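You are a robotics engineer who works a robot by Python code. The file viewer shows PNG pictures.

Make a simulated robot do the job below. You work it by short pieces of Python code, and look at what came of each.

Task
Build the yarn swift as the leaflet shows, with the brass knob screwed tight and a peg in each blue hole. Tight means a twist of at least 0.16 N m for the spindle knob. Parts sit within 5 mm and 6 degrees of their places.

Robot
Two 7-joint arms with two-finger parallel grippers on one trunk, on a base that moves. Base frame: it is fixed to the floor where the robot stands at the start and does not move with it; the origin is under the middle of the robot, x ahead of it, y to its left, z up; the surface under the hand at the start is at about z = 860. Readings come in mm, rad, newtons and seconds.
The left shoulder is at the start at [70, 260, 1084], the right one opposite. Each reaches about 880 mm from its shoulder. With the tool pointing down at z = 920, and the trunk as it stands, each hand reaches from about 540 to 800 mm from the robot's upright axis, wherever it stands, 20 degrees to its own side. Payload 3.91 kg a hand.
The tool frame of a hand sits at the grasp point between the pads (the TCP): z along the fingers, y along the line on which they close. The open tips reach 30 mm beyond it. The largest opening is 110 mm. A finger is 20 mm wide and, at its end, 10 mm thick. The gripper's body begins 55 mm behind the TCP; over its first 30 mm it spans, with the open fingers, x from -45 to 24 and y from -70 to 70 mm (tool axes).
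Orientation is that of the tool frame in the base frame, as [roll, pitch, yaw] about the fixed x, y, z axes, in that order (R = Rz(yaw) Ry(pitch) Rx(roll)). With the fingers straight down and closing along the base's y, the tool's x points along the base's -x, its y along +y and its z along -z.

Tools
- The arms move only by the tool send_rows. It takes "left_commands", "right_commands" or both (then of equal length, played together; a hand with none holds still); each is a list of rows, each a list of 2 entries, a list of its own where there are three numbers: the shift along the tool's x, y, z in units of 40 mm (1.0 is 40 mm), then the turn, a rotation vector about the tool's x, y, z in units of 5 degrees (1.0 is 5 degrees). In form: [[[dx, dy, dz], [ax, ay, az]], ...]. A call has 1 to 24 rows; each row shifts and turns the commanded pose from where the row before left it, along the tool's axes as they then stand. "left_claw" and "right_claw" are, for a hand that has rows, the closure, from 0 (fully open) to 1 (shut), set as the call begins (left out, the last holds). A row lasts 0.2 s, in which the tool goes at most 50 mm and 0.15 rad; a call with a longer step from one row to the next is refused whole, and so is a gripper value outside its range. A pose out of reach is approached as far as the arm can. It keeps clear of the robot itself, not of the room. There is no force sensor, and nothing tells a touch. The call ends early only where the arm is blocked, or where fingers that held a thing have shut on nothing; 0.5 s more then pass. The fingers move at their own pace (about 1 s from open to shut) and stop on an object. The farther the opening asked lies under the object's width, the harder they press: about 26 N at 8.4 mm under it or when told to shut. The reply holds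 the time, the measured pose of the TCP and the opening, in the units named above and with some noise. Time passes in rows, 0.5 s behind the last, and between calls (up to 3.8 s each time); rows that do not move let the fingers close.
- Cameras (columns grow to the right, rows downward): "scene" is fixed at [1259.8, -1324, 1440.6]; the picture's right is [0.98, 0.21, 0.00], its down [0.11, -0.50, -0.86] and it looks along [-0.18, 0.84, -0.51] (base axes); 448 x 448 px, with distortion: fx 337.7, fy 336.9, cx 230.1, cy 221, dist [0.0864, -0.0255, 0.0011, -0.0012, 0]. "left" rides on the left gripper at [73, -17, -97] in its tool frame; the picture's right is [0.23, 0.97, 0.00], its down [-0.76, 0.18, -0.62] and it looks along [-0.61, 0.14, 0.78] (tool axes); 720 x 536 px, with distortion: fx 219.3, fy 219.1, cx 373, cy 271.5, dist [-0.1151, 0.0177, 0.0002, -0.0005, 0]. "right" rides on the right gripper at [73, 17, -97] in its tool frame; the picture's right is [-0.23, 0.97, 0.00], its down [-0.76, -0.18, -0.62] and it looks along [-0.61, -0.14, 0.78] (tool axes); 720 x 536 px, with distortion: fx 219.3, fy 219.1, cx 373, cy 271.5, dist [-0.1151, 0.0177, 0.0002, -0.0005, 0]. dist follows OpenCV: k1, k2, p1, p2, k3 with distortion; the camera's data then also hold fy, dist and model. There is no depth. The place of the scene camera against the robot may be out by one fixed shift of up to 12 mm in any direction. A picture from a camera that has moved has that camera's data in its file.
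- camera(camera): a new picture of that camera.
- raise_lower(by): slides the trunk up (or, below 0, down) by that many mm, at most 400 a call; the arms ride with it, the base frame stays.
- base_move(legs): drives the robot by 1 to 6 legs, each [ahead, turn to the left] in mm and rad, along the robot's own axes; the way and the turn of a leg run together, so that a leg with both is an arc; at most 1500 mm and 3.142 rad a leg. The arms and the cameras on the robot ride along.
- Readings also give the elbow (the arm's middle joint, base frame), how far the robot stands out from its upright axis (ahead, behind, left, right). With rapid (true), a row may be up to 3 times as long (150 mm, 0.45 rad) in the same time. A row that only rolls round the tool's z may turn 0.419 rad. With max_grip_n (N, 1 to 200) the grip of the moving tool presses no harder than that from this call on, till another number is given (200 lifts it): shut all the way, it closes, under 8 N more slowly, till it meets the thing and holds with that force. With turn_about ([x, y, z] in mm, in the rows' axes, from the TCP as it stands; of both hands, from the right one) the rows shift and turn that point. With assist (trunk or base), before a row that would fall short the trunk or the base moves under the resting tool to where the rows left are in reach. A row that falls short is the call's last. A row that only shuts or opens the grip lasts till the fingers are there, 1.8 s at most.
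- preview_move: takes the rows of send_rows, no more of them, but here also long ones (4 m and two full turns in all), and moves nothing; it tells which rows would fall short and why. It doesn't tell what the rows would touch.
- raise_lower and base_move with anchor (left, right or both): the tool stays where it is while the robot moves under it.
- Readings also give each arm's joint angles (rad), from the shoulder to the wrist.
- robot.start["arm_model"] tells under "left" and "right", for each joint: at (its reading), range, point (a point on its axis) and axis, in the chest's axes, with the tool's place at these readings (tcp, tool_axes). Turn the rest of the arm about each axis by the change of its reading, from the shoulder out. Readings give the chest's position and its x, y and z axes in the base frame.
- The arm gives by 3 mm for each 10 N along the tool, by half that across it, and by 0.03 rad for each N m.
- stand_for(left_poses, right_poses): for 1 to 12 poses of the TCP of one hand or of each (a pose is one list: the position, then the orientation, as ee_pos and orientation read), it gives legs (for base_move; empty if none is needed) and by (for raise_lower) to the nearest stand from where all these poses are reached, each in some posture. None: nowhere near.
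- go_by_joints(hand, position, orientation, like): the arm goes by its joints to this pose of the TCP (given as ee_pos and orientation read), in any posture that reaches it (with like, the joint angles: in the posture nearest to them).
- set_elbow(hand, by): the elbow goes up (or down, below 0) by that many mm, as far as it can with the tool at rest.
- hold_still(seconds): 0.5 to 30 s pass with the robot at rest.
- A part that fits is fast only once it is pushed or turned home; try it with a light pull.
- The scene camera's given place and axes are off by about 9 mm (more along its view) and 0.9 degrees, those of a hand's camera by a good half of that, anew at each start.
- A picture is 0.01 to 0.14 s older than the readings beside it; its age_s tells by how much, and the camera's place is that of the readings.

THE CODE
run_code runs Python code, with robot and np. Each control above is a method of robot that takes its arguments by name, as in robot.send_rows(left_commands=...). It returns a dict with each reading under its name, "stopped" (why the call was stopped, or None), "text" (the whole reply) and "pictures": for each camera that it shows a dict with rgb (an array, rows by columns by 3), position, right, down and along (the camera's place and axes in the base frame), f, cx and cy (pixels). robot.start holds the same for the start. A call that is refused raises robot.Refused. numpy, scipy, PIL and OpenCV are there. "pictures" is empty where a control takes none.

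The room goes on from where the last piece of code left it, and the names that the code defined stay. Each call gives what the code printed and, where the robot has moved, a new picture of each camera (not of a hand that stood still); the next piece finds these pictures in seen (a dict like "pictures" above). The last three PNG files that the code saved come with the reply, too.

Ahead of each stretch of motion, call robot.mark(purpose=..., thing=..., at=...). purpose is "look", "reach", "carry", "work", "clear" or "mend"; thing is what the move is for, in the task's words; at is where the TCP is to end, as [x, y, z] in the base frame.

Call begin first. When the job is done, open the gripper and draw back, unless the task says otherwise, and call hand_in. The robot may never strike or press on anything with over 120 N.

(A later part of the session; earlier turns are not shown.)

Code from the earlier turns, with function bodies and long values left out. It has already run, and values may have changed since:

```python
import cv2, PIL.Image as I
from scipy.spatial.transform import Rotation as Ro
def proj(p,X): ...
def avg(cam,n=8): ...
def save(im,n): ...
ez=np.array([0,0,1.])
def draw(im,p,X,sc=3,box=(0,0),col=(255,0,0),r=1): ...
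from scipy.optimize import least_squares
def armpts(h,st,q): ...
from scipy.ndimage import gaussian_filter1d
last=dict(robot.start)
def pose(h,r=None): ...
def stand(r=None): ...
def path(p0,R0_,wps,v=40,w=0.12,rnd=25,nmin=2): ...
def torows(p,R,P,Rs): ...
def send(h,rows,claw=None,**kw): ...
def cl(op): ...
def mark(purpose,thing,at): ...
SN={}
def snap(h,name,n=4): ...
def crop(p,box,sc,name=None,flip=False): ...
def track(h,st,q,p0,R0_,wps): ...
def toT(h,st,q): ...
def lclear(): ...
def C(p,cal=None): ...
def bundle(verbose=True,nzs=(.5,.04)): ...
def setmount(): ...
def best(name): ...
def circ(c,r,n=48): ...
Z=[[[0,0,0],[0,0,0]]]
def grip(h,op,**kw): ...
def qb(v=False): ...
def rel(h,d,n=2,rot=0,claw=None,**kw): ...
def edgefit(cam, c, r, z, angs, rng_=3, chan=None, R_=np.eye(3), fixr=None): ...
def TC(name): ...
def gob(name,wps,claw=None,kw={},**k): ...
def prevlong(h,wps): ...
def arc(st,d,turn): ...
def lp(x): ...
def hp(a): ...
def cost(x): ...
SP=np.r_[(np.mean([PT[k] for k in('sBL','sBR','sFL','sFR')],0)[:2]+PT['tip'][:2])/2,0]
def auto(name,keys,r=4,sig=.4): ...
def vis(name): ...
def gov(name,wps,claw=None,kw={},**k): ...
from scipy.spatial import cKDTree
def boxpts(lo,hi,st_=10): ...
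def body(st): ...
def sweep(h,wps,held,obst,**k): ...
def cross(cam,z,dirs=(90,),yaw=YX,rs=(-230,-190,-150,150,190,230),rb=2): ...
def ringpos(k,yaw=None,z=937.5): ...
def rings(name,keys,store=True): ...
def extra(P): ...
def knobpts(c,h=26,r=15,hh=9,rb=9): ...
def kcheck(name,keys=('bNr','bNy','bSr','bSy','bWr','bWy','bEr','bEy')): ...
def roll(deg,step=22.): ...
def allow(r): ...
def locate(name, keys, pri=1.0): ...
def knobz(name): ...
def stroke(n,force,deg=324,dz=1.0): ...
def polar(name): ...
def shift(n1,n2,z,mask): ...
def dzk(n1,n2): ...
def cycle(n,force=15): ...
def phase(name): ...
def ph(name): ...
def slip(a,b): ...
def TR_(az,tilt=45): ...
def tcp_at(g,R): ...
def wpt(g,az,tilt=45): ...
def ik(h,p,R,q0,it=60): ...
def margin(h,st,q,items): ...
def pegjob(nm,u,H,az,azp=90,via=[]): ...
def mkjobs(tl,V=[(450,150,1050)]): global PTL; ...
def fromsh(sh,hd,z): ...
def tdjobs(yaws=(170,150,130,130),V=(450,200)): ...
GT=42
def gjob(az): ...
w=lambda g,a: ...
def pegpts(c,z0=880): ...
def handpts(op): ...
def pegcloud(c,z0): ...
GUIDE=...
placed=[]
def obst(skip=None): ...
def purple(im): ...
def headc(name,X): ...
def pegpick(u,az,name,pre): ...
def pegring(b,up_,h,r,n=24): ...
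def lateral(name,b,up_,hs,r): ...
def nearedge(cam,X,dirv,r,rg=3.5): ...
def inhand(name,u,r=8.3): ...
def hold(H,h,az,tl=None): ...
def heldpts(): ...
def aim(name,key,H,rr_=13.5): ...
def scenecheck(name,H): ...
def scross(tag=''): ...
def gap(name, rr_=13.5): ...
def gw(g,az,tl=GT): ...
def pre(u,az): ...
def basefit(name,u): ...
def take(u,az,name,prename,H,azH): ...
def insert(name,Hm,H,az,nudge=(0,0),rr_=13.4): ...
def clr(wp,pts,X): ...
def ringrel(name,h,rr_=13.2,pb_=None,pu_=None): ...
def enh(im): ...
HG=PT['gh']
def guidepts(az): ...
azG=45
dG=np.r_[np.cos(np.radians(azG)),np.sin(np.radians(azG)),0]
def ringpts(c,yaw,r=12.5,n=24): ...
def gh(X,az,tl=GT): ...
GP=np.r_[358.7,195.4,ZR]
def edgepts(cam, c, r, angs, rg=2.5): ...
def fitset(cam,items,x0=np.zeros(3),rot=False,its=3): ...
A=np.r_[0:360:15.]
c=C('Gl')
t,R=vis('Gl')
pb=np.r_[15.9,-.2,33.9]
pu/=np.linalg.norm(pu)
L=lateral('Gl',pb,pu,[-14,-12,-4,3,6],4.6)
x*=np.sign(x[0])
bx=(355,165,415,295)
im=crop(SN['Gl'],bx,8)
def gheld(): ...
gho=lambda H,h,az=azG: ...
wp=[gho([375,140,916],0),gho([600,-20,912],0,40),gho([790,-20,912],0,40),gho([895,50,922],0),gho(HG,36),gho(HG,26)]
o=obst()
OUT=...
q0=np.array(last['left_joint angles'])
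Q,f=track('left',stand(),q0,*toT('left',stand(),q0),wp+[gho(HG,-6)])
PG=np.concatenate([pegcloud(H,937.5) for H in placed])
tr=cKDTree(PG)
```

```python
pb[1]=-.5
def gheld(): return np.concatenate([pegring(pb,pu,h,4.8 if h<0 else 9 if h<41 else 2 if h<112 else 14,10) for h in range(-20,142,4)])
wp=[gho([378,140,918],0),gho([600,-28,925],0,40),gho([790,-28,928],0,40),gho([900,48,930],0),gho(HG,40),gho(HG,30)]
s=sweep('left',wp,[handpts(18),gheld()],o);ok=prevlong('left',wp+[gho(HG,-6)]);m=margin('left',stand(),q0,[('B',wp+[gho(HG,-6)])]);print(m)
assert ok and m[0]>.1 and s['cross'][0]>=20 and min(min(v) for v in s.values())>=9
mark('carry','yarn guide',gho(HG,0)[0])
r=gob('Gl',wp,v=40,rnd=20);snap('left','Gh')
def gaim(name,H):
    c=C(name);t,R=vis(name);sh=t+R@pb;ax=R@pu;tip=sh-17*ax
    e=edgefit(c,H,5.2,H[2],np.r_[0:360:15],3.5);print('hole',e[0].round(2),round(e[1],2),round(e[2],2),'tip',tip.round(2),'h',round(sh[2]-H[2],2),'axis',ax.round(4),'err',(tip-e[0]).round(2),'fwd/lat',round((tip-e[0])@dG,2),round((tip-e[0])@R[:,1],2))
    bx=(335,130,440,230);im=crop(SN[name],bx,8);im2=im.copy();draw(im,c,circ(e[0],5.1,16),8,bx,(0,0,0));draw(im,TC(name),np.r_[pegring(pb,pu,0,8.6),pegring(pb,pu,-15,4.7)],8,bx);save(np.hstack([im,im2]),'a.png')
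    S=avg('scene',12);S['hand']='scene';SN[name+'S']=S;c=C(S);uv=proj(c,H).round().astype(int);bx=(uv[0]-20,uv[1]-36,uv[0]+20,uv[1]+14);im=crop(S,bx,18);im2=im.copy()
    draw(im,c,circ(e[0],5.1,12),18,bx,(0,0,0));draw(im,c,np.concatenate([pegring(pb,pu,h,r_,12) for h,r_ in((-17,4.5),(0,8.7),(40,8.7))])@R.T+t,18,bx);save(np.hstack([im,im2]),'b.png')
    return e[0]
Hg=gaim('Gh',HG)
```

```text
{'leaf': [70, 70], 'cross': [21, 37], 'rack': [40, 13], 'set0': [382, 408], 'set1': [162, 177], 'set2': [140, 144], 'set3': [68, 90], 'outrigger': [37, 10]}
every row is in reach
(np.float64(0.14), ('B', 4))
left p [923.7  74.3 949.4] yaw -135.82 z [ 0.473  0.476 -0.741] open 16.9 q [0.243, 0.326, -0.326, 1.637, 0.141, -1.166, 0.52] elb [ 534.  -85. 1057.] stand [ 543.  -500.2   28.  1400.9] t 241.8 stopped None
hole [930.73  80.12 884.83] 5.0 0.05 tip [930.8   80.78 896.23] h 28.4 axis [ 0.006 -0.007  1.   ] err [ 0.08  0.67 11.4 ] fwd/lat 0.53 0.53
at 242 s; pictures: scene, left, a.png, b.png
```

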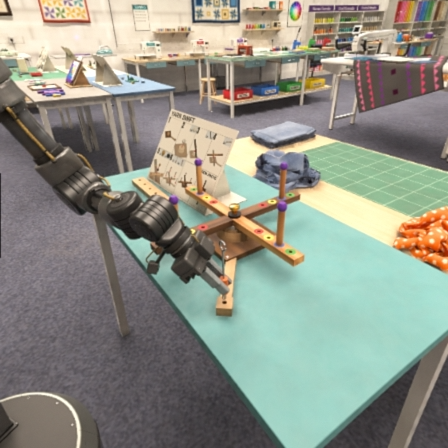

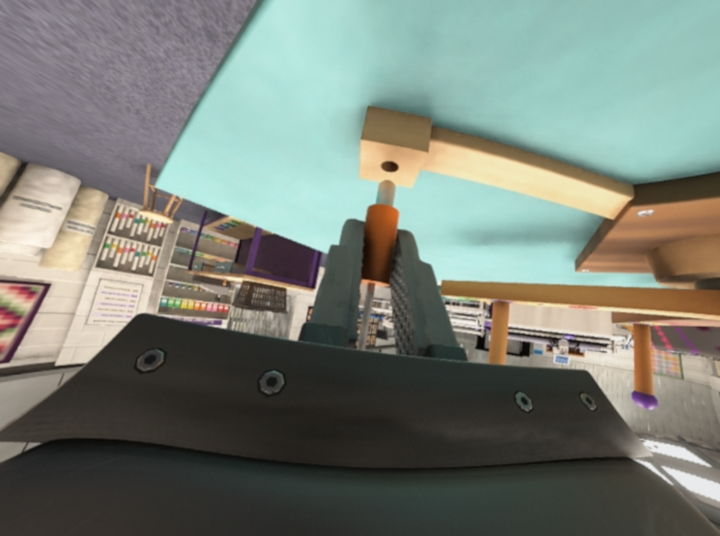

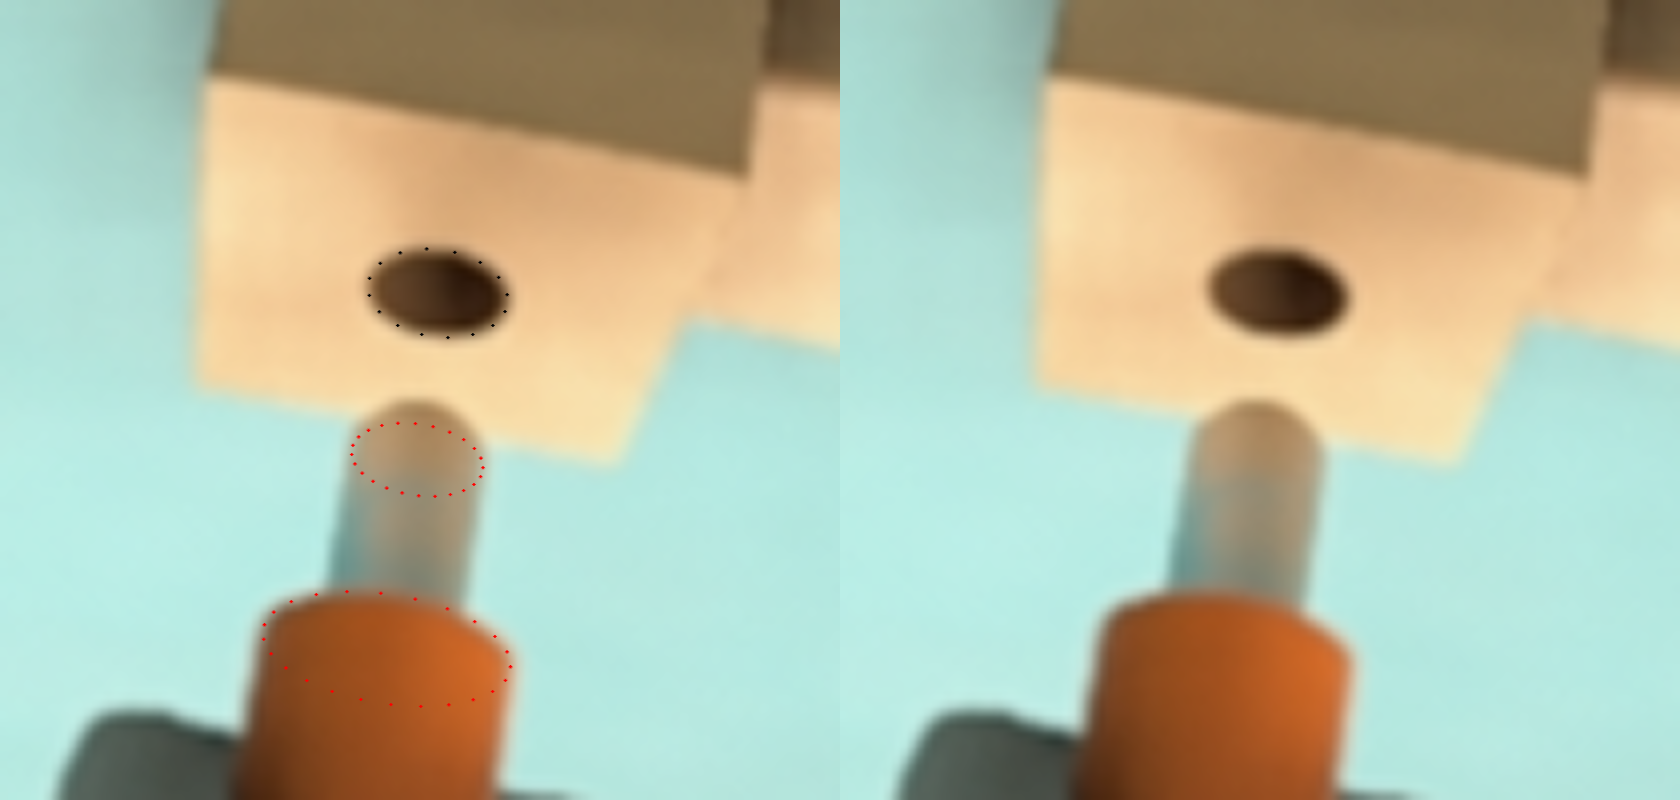

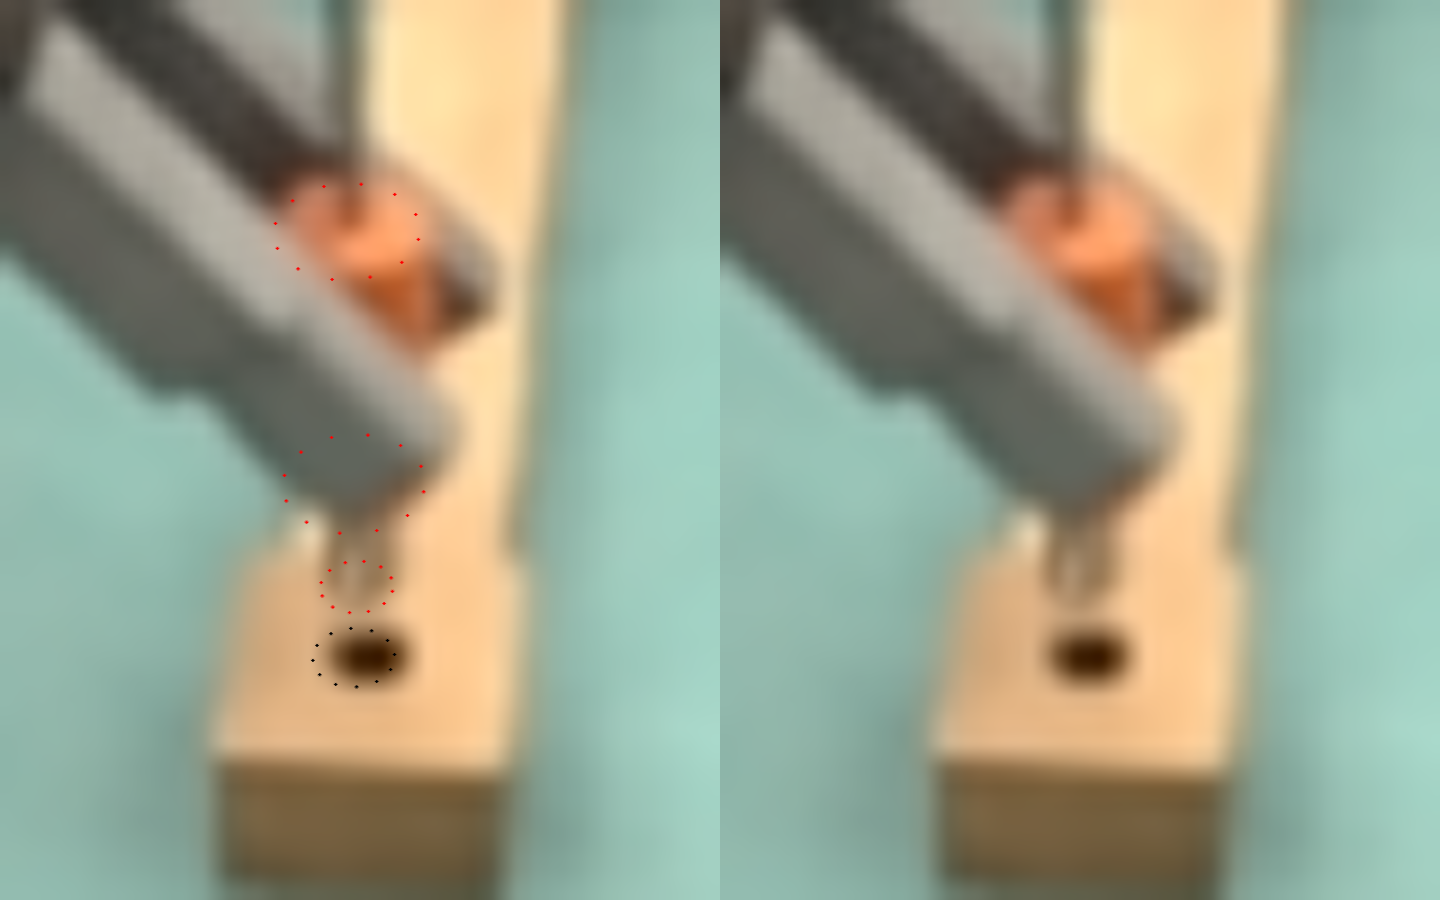

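```python
Hg2=Hg+1.1*dG
r=gov('Gh',[gho(Hg2,21),gho(Hg2,8)],v=5,rnd=0);snap('left','Gi')
def gshow(names,H=HG):
    bx=(335,150,440,260);save(np.hstack([crop(SN[k],bx,6) for k in names]),'a.png')
    S=avg('scene',12);S['hand']='scene';SN[names[-1]+'S']=S;c=C(S);uv=proj(c,H).round().astype(int);bx=(uv[0]-20,uv[1]-36,uv[0]+20,uv[1]+14);save(np.hstack([crop(SN[k+'S'],bx,14) for k in names if k+'S' in SN]),'b.png')
    for k in names:
        t,R=best(k);print(k,'shoulder',(t+R@pb).round(2),'axis',(R@pu).round(4))
gshow(['Gh','Gi'])
```

```text
left p [923.2  75.  928.9] yaw -134.85 z [ 0.472  0.478 -0.741] open 16.9 q [0.236, 0.318, -0.337, 1.583, 0.157, -1.105, 0.527] elb [ 530.  -90. 1054.] stand [ 543.1 -499.9   28.  1400.9] t 243.3 stopped None
Gh shoulder [931.14  81.33 913.68] axis [ 0.006 -0.007  1.   ]
Gi shoulder [931.29  81.99 893.34] axis [ 0.    -0.002  1.   ]
at 243 s; pictures: scene, left, a.png, b.png
```

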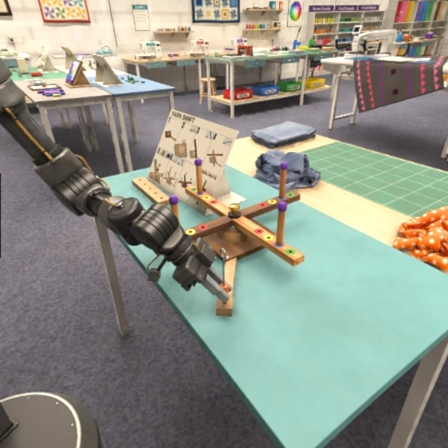

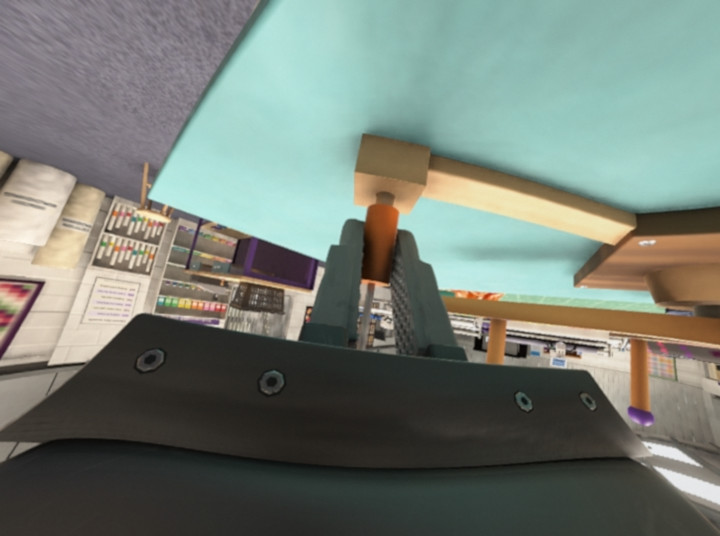

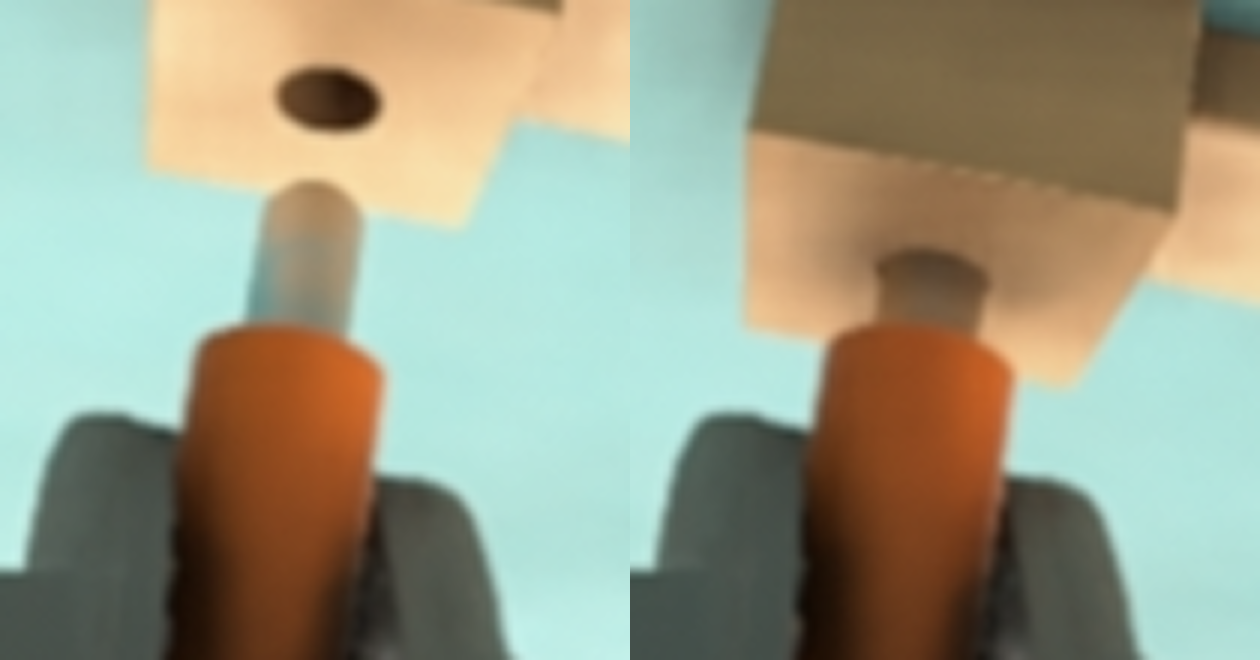

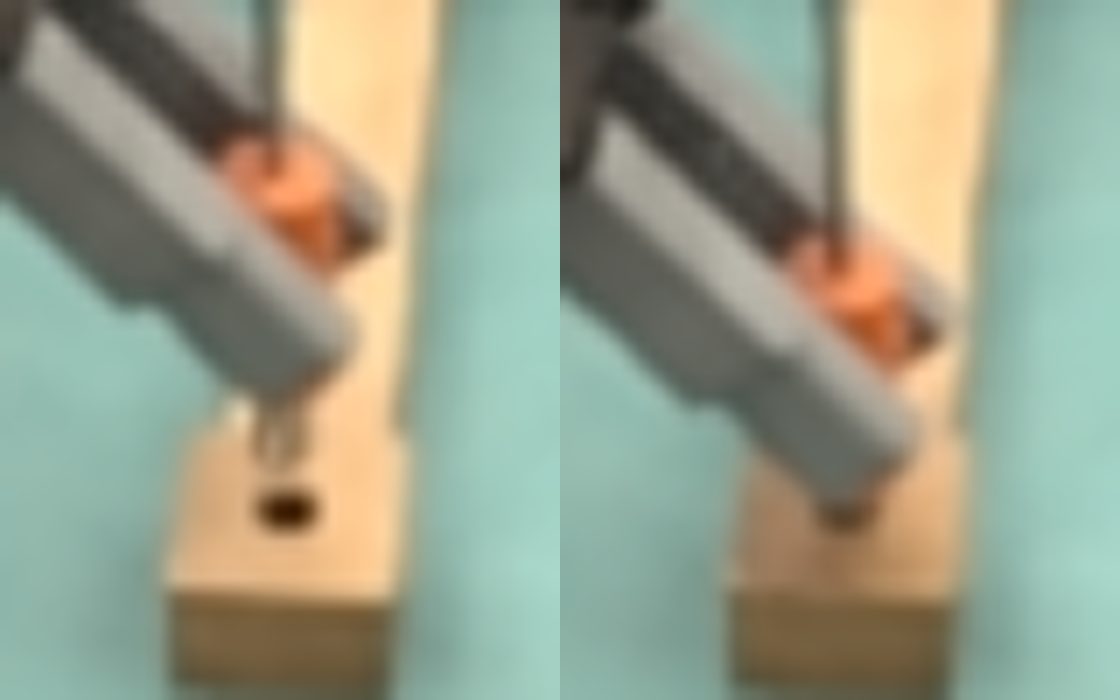

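```python
mark('work','yarn guide',gho(Hg2,0)[0])
r=rel('left',(0,0,-13),4);snap('left','Gp');gshow(['Gi','Gp'])
x=np.cross([0,1,0],pu);x*=np.sign(x[0])
for k in('Gi','Gp'):print(k,nearedge(TC(k),pb+8.6*x,-pu,0,3),nearedge(TC(k),pb+8.6*x,pu,40,4))
```

```text
left p [923.2  74.5 920. ] yaw -134.79 z [ 0.476  0.479 -0.738] open 16.9 q [0.234, 0.314, -0.344, 1.552, 0.168, -1.07, 0.529] elb [ 532.  -90. 1054.] stand [ 543.3 -500.3   28.  1399.9] t 244.3 stopped None
Gi shoulder [931.29  81.99 893.34] axis [ 0.    -0.002  1.   ]
Gp shoulder [931.51  82.14 884.19] axis [-0.004 -0.003  1.   ]
Gi 0.11622361042350557 39.77406659405534
Gp -0.17894435465954056 39.775370673384636
at 244 s; pictures: scene, left, a.png, b.png
```

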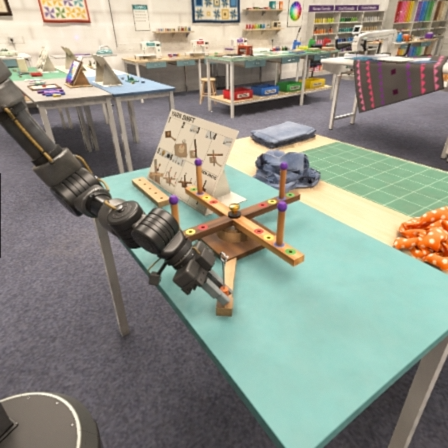

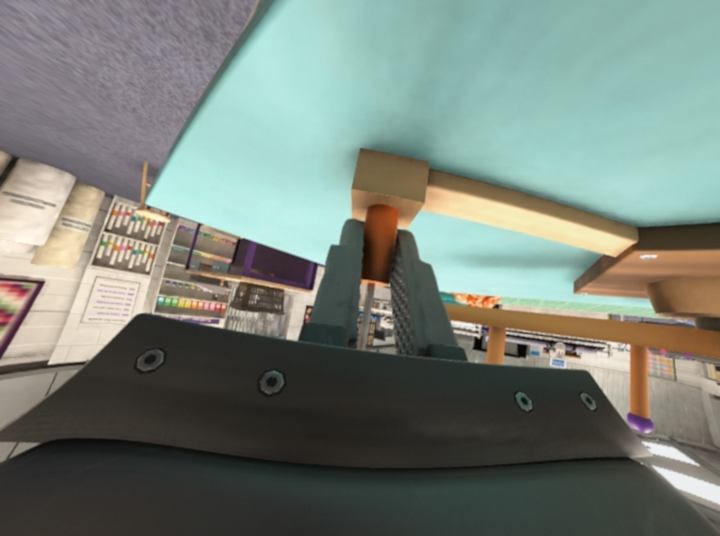

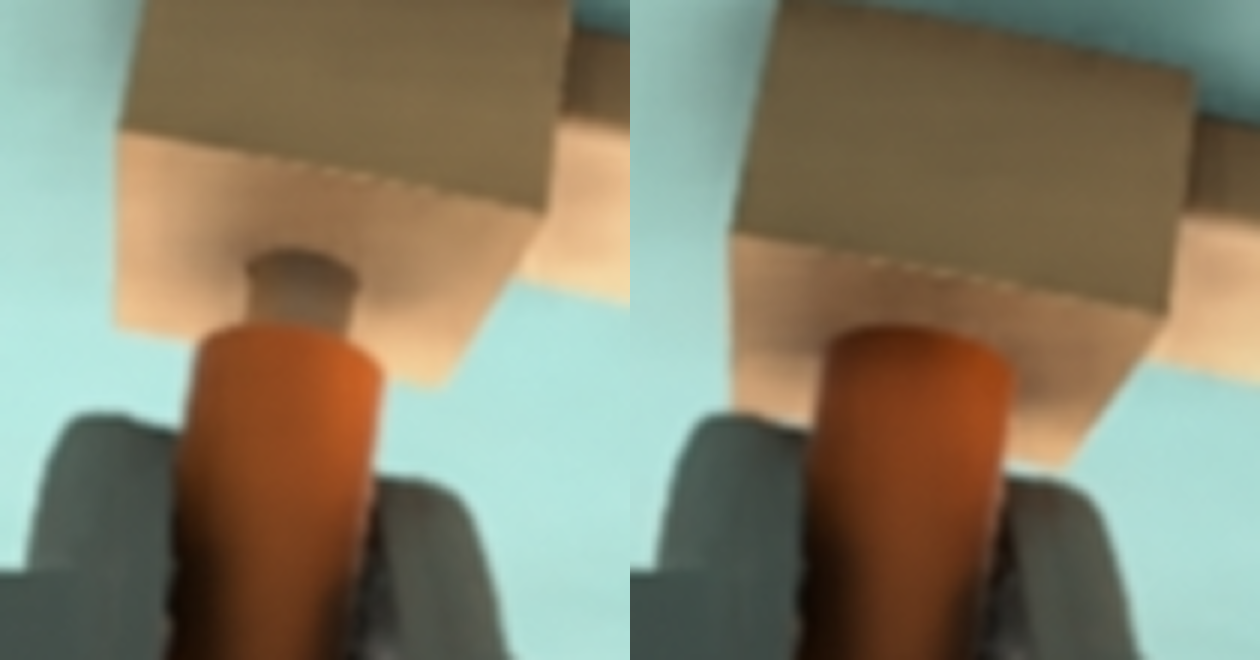

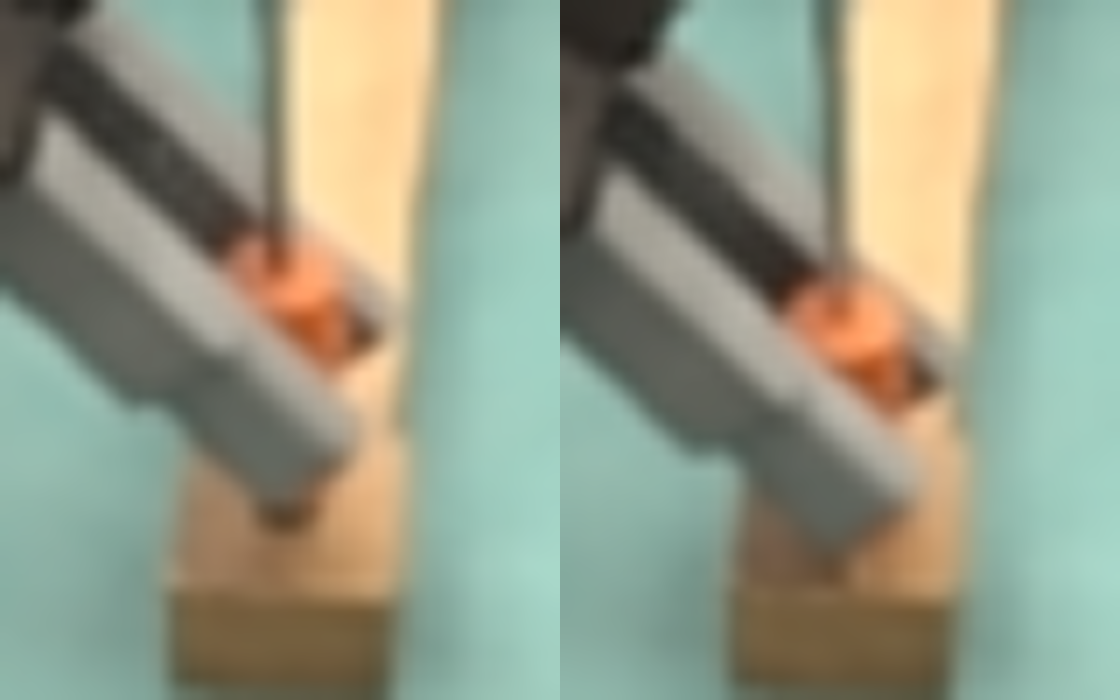

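```python
r=rel('left',(0,0,6.5),2);snap('left','Gu');gshow(['Gp','Gu'])
for k in('Gp','Gu'):print(k,nearedge(TC(k),pb+8.6*x,-pu,0,3),nearedge(TC(k),pb+8.6*x,pu,40,4),'block edge',nearedge(TC(k),pb+18*x,-pu,1,4))
```

```text
left p [924.1  73.9 921.1] yaw -134.96 z [ 0.474  0.477 -0.741] open 16.9 q [0.234, 0.314, -0.342, 1.564, 0.164, -1.084, 0.527] elb [ 532.  -90. 1054.] stand [ 543.7 -499.9   28.  1399.7] t 245.1 stopped None
Gp shoulder [931.51  82.14 884.19] axis [-0.004 -0.003  1.   ]
Gu shoulder [931.7   81.36 885.98] axis [-0.001 -0.002  1.   ]
Gp -0.17894435465954056 39.775370673384636 block edge 0.34203213859705694
Gu 0.14115045635595364 39.78379236160853 block edge 3.0142414268543996
at 245 s; pictures: scene, a.png, b.png
```

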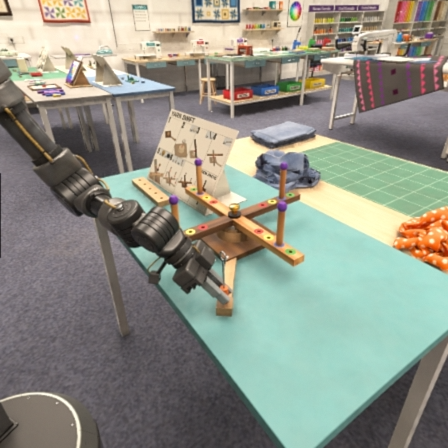

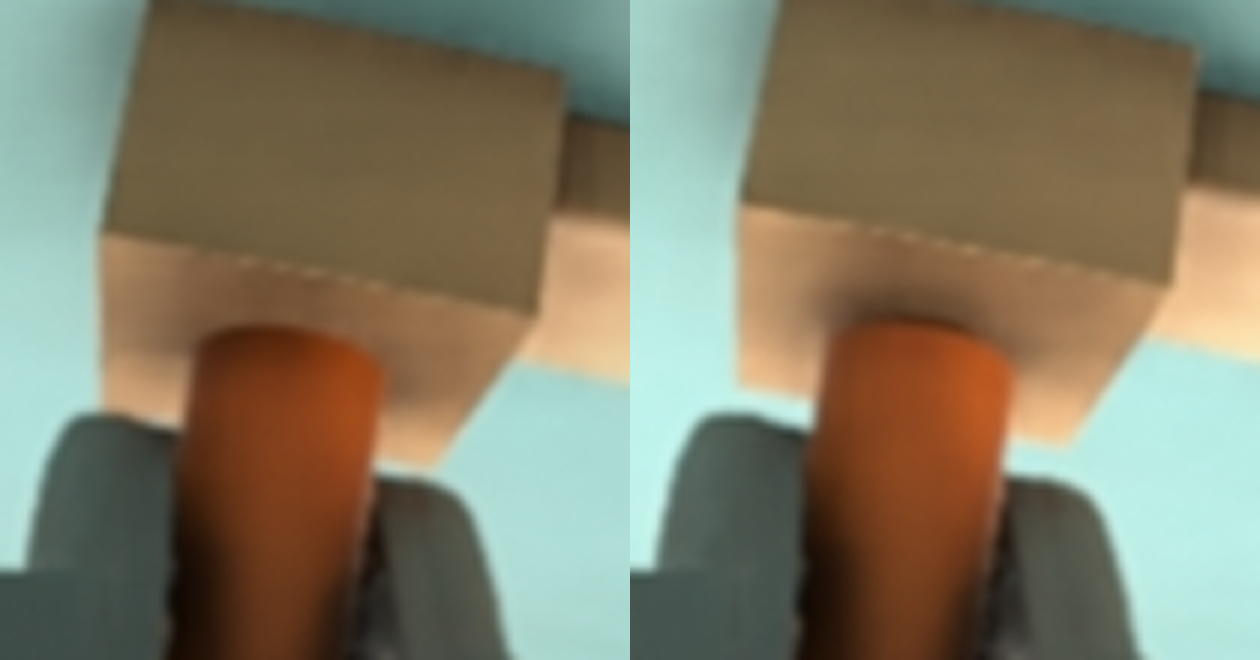

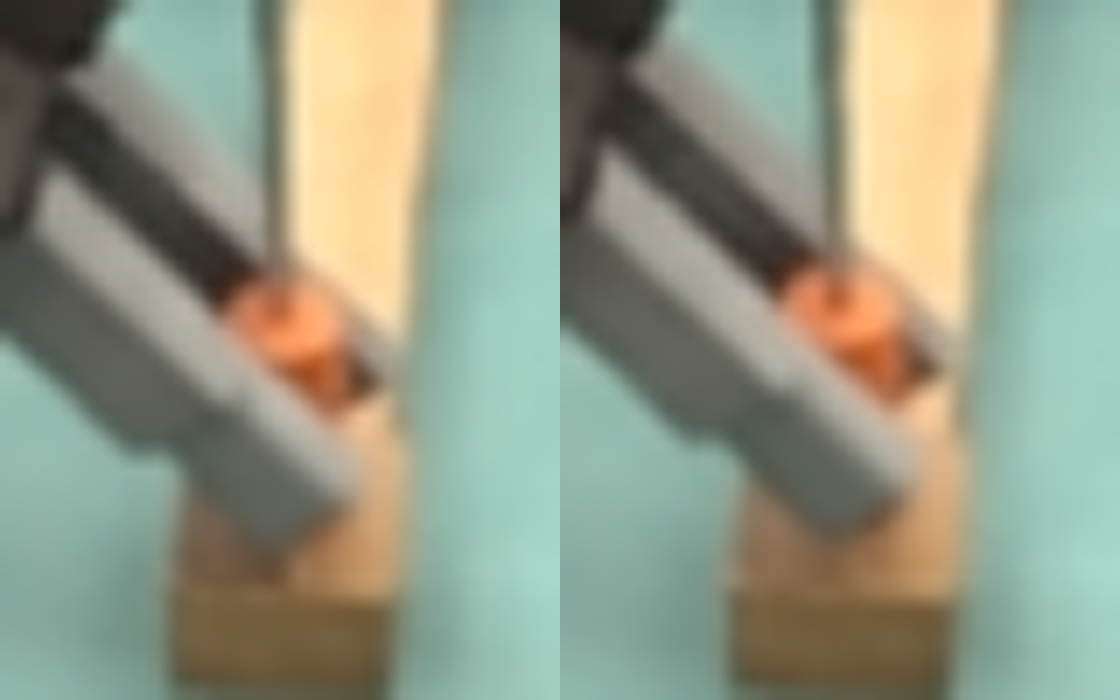

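```python
print('Gi hole near edge h',nearedge(TC('Gi'),pb+5.1*x,-pu,8.5,3))
# block half width from Gh
c=C('Gh');dn=np.r_[np.cos(np.radians(50)),np.sin(np.radians(50)),0]
print('half widths',nearedge(c,Hg,-dn,17,4),nearedge(c,Hg+10*np.cross(ez,dn),dn,17,4),nearedge(c,Hg,-np.cross(ez,dn),17,4))
for hw in (16,17,18):
    print(hw,[round(nearedge(TC(k),pb+hw*x,-pu,h0,4),2) for k,h0 in(('Gi',9),('Gp',1),('Gu',3))])
print([k for k in SN if k[0]=='N'])
for k in [k for k in SN if k[0]=='N']:
    print(k,best(k)[0],SN[k]['read']['time_s'])
```

```text
Gi hole near edge h 9.353912375099966
half widths 17.985984169142743 17.76094858743563 17.748555338641367
16 [np.float64(11.02), np.float64(1.17), np.float64(4.16)]
17 [np.float64(10.35), np.float64(0.78), np.float64(3.59)]
18 [np.float64(9.71), np.float64(0.34), np.float64(3.01)]
['No', 'Ng', 'Nl', 'Nh', 'Ni', 'Np', 'Np2', 'Nu', 'Ns']
No [157.896 188.376 959.566] 168.4
Ng [158.585 188.559 959.382] 169.7
Nl [159.068 188.066 997.325] 170.9
Nh [ 688.338  461.391 1041.931] 175.2
Ni [ 690.344  460.073 1025.395] 177.1
Np [ 689.529  460.795 1011.687] 179.0
Np2 [ 688.846  461.069 1008.569] 179.7
Nu [ 689.612  461.341 1020.914] 180.7
Ns [ 690.035  460.236 1012.396] 181.6
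at 245 s; pictures: none, as the robot has not moved
```

```python
mark('work','yarn guide',gho(Hg2,0)[0])
p,R=pose('left');f=dG
P=[p+[0,0,z] for z in (6,13,18.5,18.5,14,9,4,-1)]+[p+[0,0,-4]+.4*f,p+[0,0,-7]+1.3*f,p+[0,0,-9.7]+2.1*f,p+[0,0,-9.7]+2.1*f]
r=send('left',torows(p,R,P,[R]*len(P)),1.0,max_grip_n=24);snap('left','Gq');gshow(['Gu','Gq'])
def gst(k): print(k,'slip',round(nearedge(TC(k),pb+8.6*x,-pu,0,3),2),round(nearedge(TC(k),pb+8.6*x,pu,41,4),2),'block edge',round(nearedge(TC(k),pb+18*x,-pu,1,4),2))
gst('Gq')
```

```text
left p [923.5  74.5 919.5] yaw -134.44 z [ 0.482  0.477 -0.735] open 16.4 q [0.232, 0.309, -0.337, 1.546, 0.166, -1.061, 0.525] elb [ 533.  -94. 1052.] stand [ 542.2 -501.3   28.  1399.9] t 247.6 stopped None
Gu shoulder [931.7   81.36 885.98] axis [-0.001 -0.002  1.   ]
Gq shoulder [932.06  81.75 883.7 ] axis [-0.011 -0.002  1.   ]
Gq slip -0.19 39.83 block edge 0.31
at 248 s; pictures: scene, a.png, b.png
```

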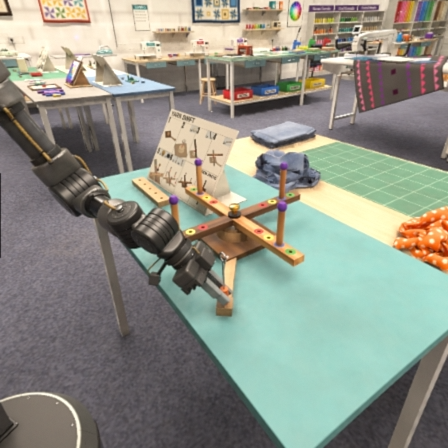

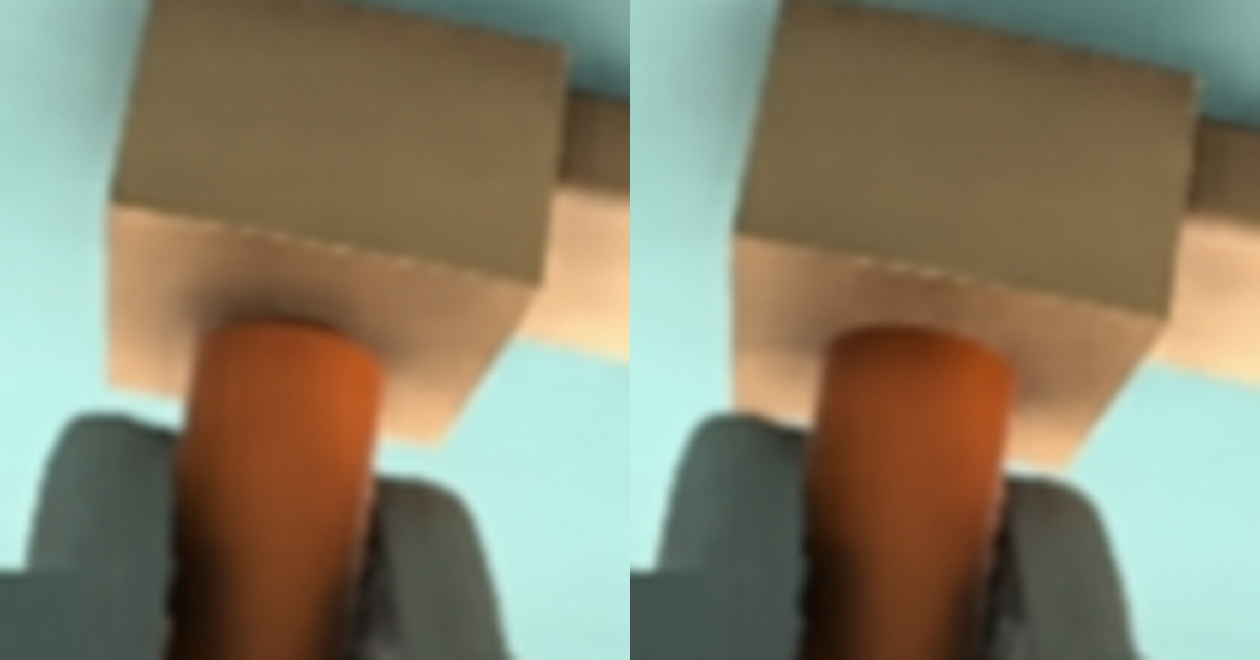

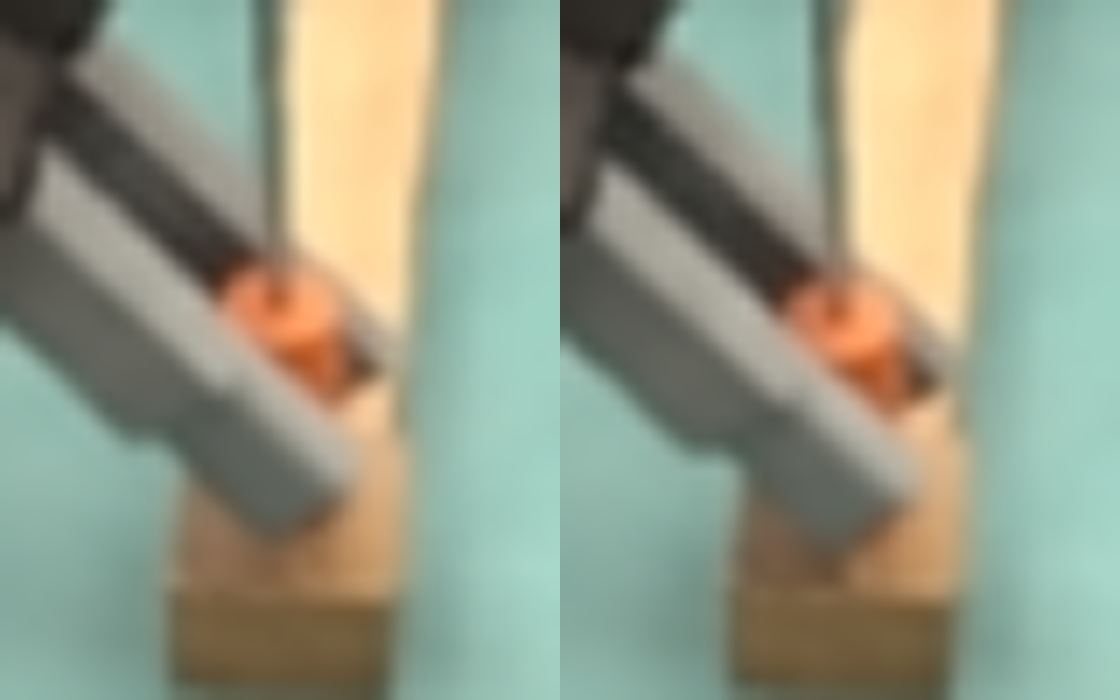

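```python
r=rel('left',np.r_[0,0,8.0]-2.1*dG,2);snap('left','Gv');gshow(['Gq','Gv']);gst('Gv')
```

```text
left p [923.4  74.  921.7] yaw -134.5 z [ 0.477  0.473 -0.741] open 16.4 q [0.23, 0.309, -0.33, 1.562, 0.159, -1.08, 0.524] elb [ 533.  -95. 1052.] stand [ 543.6 -500.1   28.  1399.7] t 248.5 stopped None
Gq shoulder [932.06  81.75 883.7 ] axis [-0.011 -0.002  1.   ]
Gv shoulder [931.72  81.36 885.16] axis [-0.005  0.004  1.   ]
Gv slip -0.06 39.88 block edge 1.92
at 249 s; pictures: scene, a.png, b.png
```

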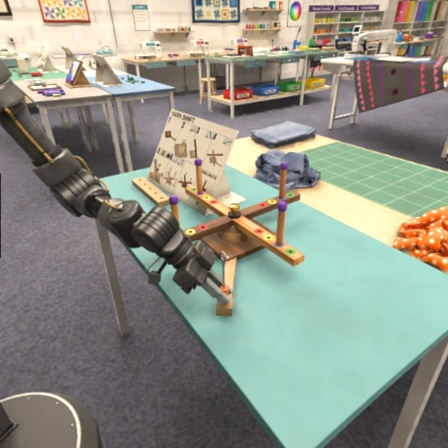

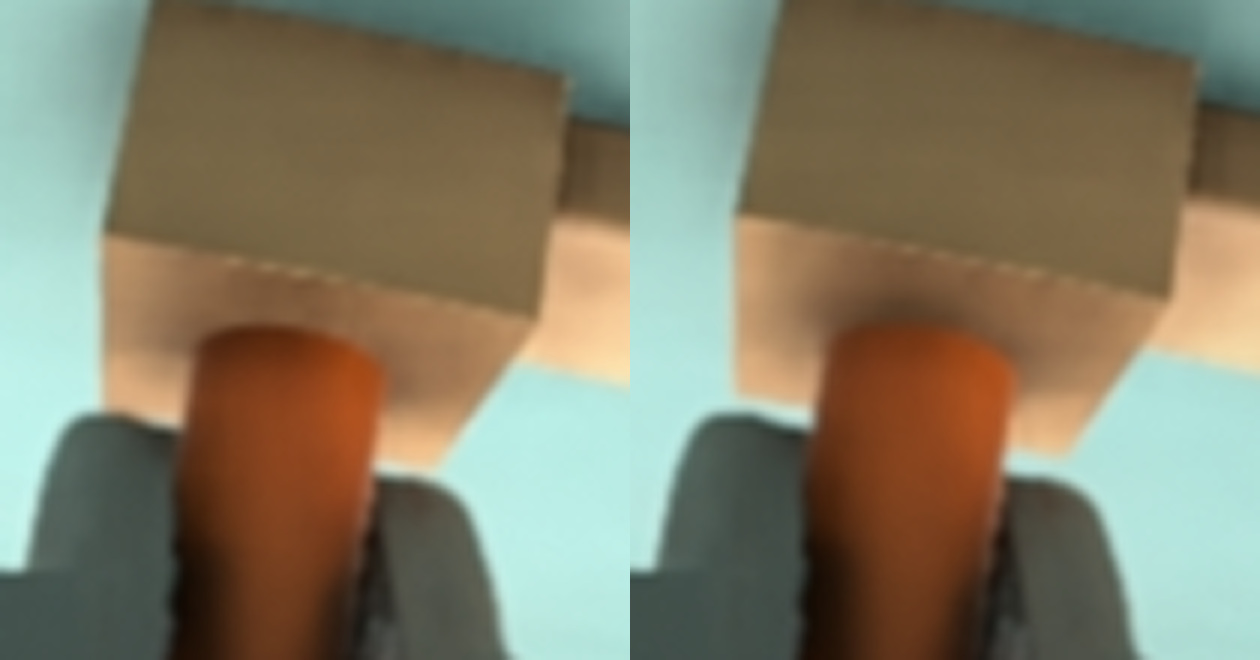

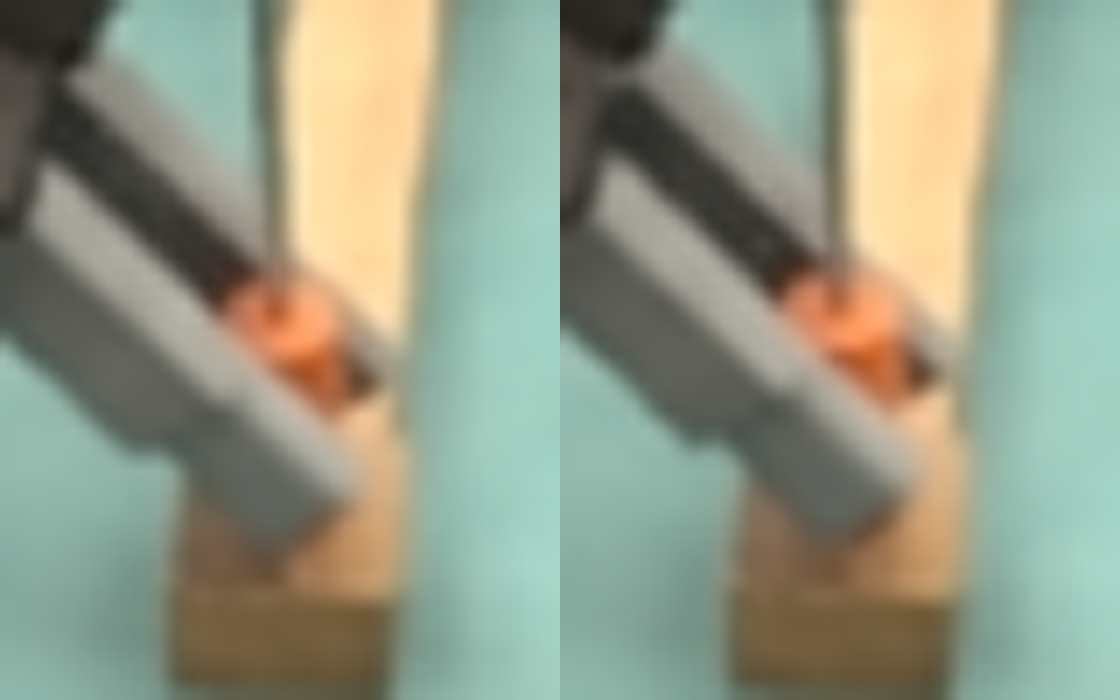

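```python
r=rel('left',(0,0,-4),2);snap('left','Gs');gst('Gs')
GUIDE=GUIDE-np.r_[357.5,196.3,880]+np.r_[931.6,81.8,884.5]
wp=[gho(HG-45*dG,14),gho(HG-110*dG+[25,-25,0],95)]
o=obst();o['outrigger']=OUT
s=sweep('left',wp,[handpts(44)],o);ok=prevlong('left',wp);q0=np.array(last['left_joint angles']);m=margin('left',stand(),q0,[('B',wp)]);print(m)
Q,f_=track('left',stand(),q0,*toT('left',stand(),q0),wp)
print(min(tr.query(np.concatenate([np.linspace(P[i],P[i+1],12) for i in range(1,6)]))[0].min() for P in [armpts('left',stand(),q) for q in Q]),armpts('left',stand(),Q[-1]).round())
assert ok and m[0]>.05 and s['guide'][0]>=8 and s['cross'][0]>30 and s['set3'][0]>30
mark('clear','yarn guide',wp[-1][0])
p,R=best('Gs');r=send('left',Z*3+torows(p,R,*path(p,R,wp,v=34,rnd=16)),cl(44))
snap('left','F')
```

```text
left p [923.4  73.8 919.9] yaw -134.5 z [ 0.478  0.474 -0.74 ] open 16.4 q [0.23, 0.307, -0.332, 1.553, 0.161, -1.07, 0.524] elb [ 533.  -95. 1052.] stand [ 542.9 -500.1   28.  1399.2] t 249.2 stopped None
Gs slip -0.14 39.8 block edge 0.38
{'leaf': [363], 'cross': [87], 'guide': [10], 'rack': [439], 'set0': [385], 'set1': [162], 'set2': [355], 'set3': [90], 'outrigger': [7]}
every row is in reach
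(np.float64(0.43), ('B', 4))
130.19855036585446 [[ 516. -301. 1399.]
 [ 482. -238. 1399.]
 [ 486. -154. 1323.]
 [ 522.   30. 1133.]
 [ 712. -107. 1121.]
 [ 780. -118. 1156.]
 [ 806.  -92. 1116.]
 [ 871.  -27. 1016.]]
left p [ 872.1  -27.1 1013.4] yaw -135.36 z [ 0.475  0.477 -0.739] open 43.6 q [0.52, 0.688, -1.208, 2.073, 0.738, -1.548, 0.77] elb [ 526.   31. 1136.] stand [ 543.3 -499.9   28.  1399. ] t 252.0 stopped None
at 252 s; pictures: scene, left
```

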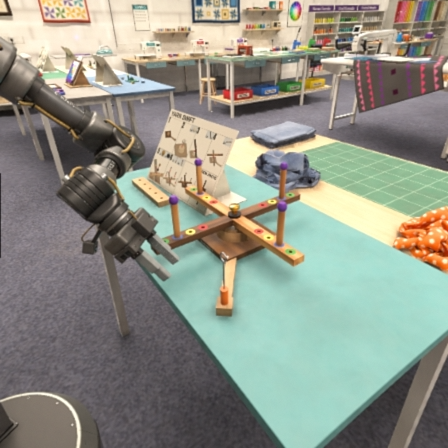

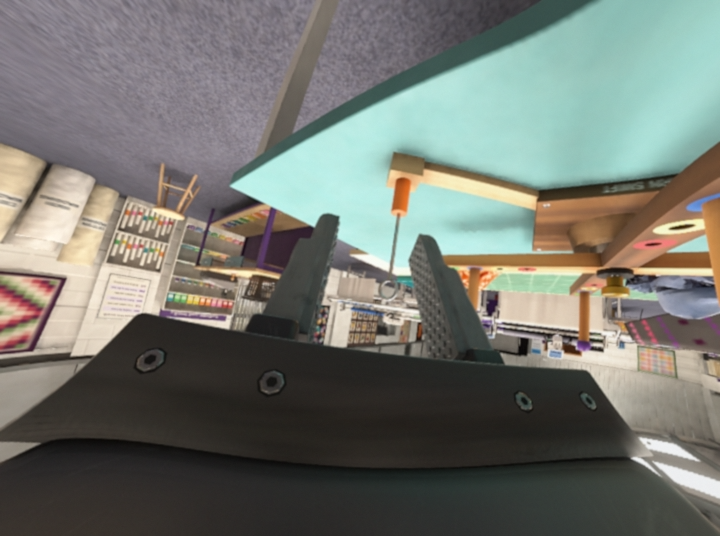

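```python
S=scross('final');S=avg('scene',14);S['hand']='scene';c=C(S);bx=(125,100,325,325);im=crop(S,bx,6)
GF=np.r_[931.6,81.8,884.5]
X=np.concatenate([[H+[0,0,111],H] for H in placed]+[ringpts(GF+[0,0,126],0,10,12),[GF]])
draw(im,c,X,6,bx);save(im,'a.png')
c=C('F');bx=(360,140,720,370);im=crop(SN['F'],bx,5);draw(im,c,X,5,bx);save(np.ascontiguousarray(im[::-1,::-1]),'b.png')
s0=robot.start['pictures']['scene'];bx=(60,80,448,400);save(np.hstack([crop(s0,bx,2),crop(S,bx,2)]),'c.png')
```

```text
final cross shift px {'bSg': [1.5, -0.96], 'bSy': [0.09, -0.02], 'bNg': [-0.12, -0.11], 'bNy': [0.07, -0.0], 'bEg': [0.5, -0.22], 'bEy': [0.35, -0.09]}
at 252 s; pictures: a.png, b.png, c.png
```

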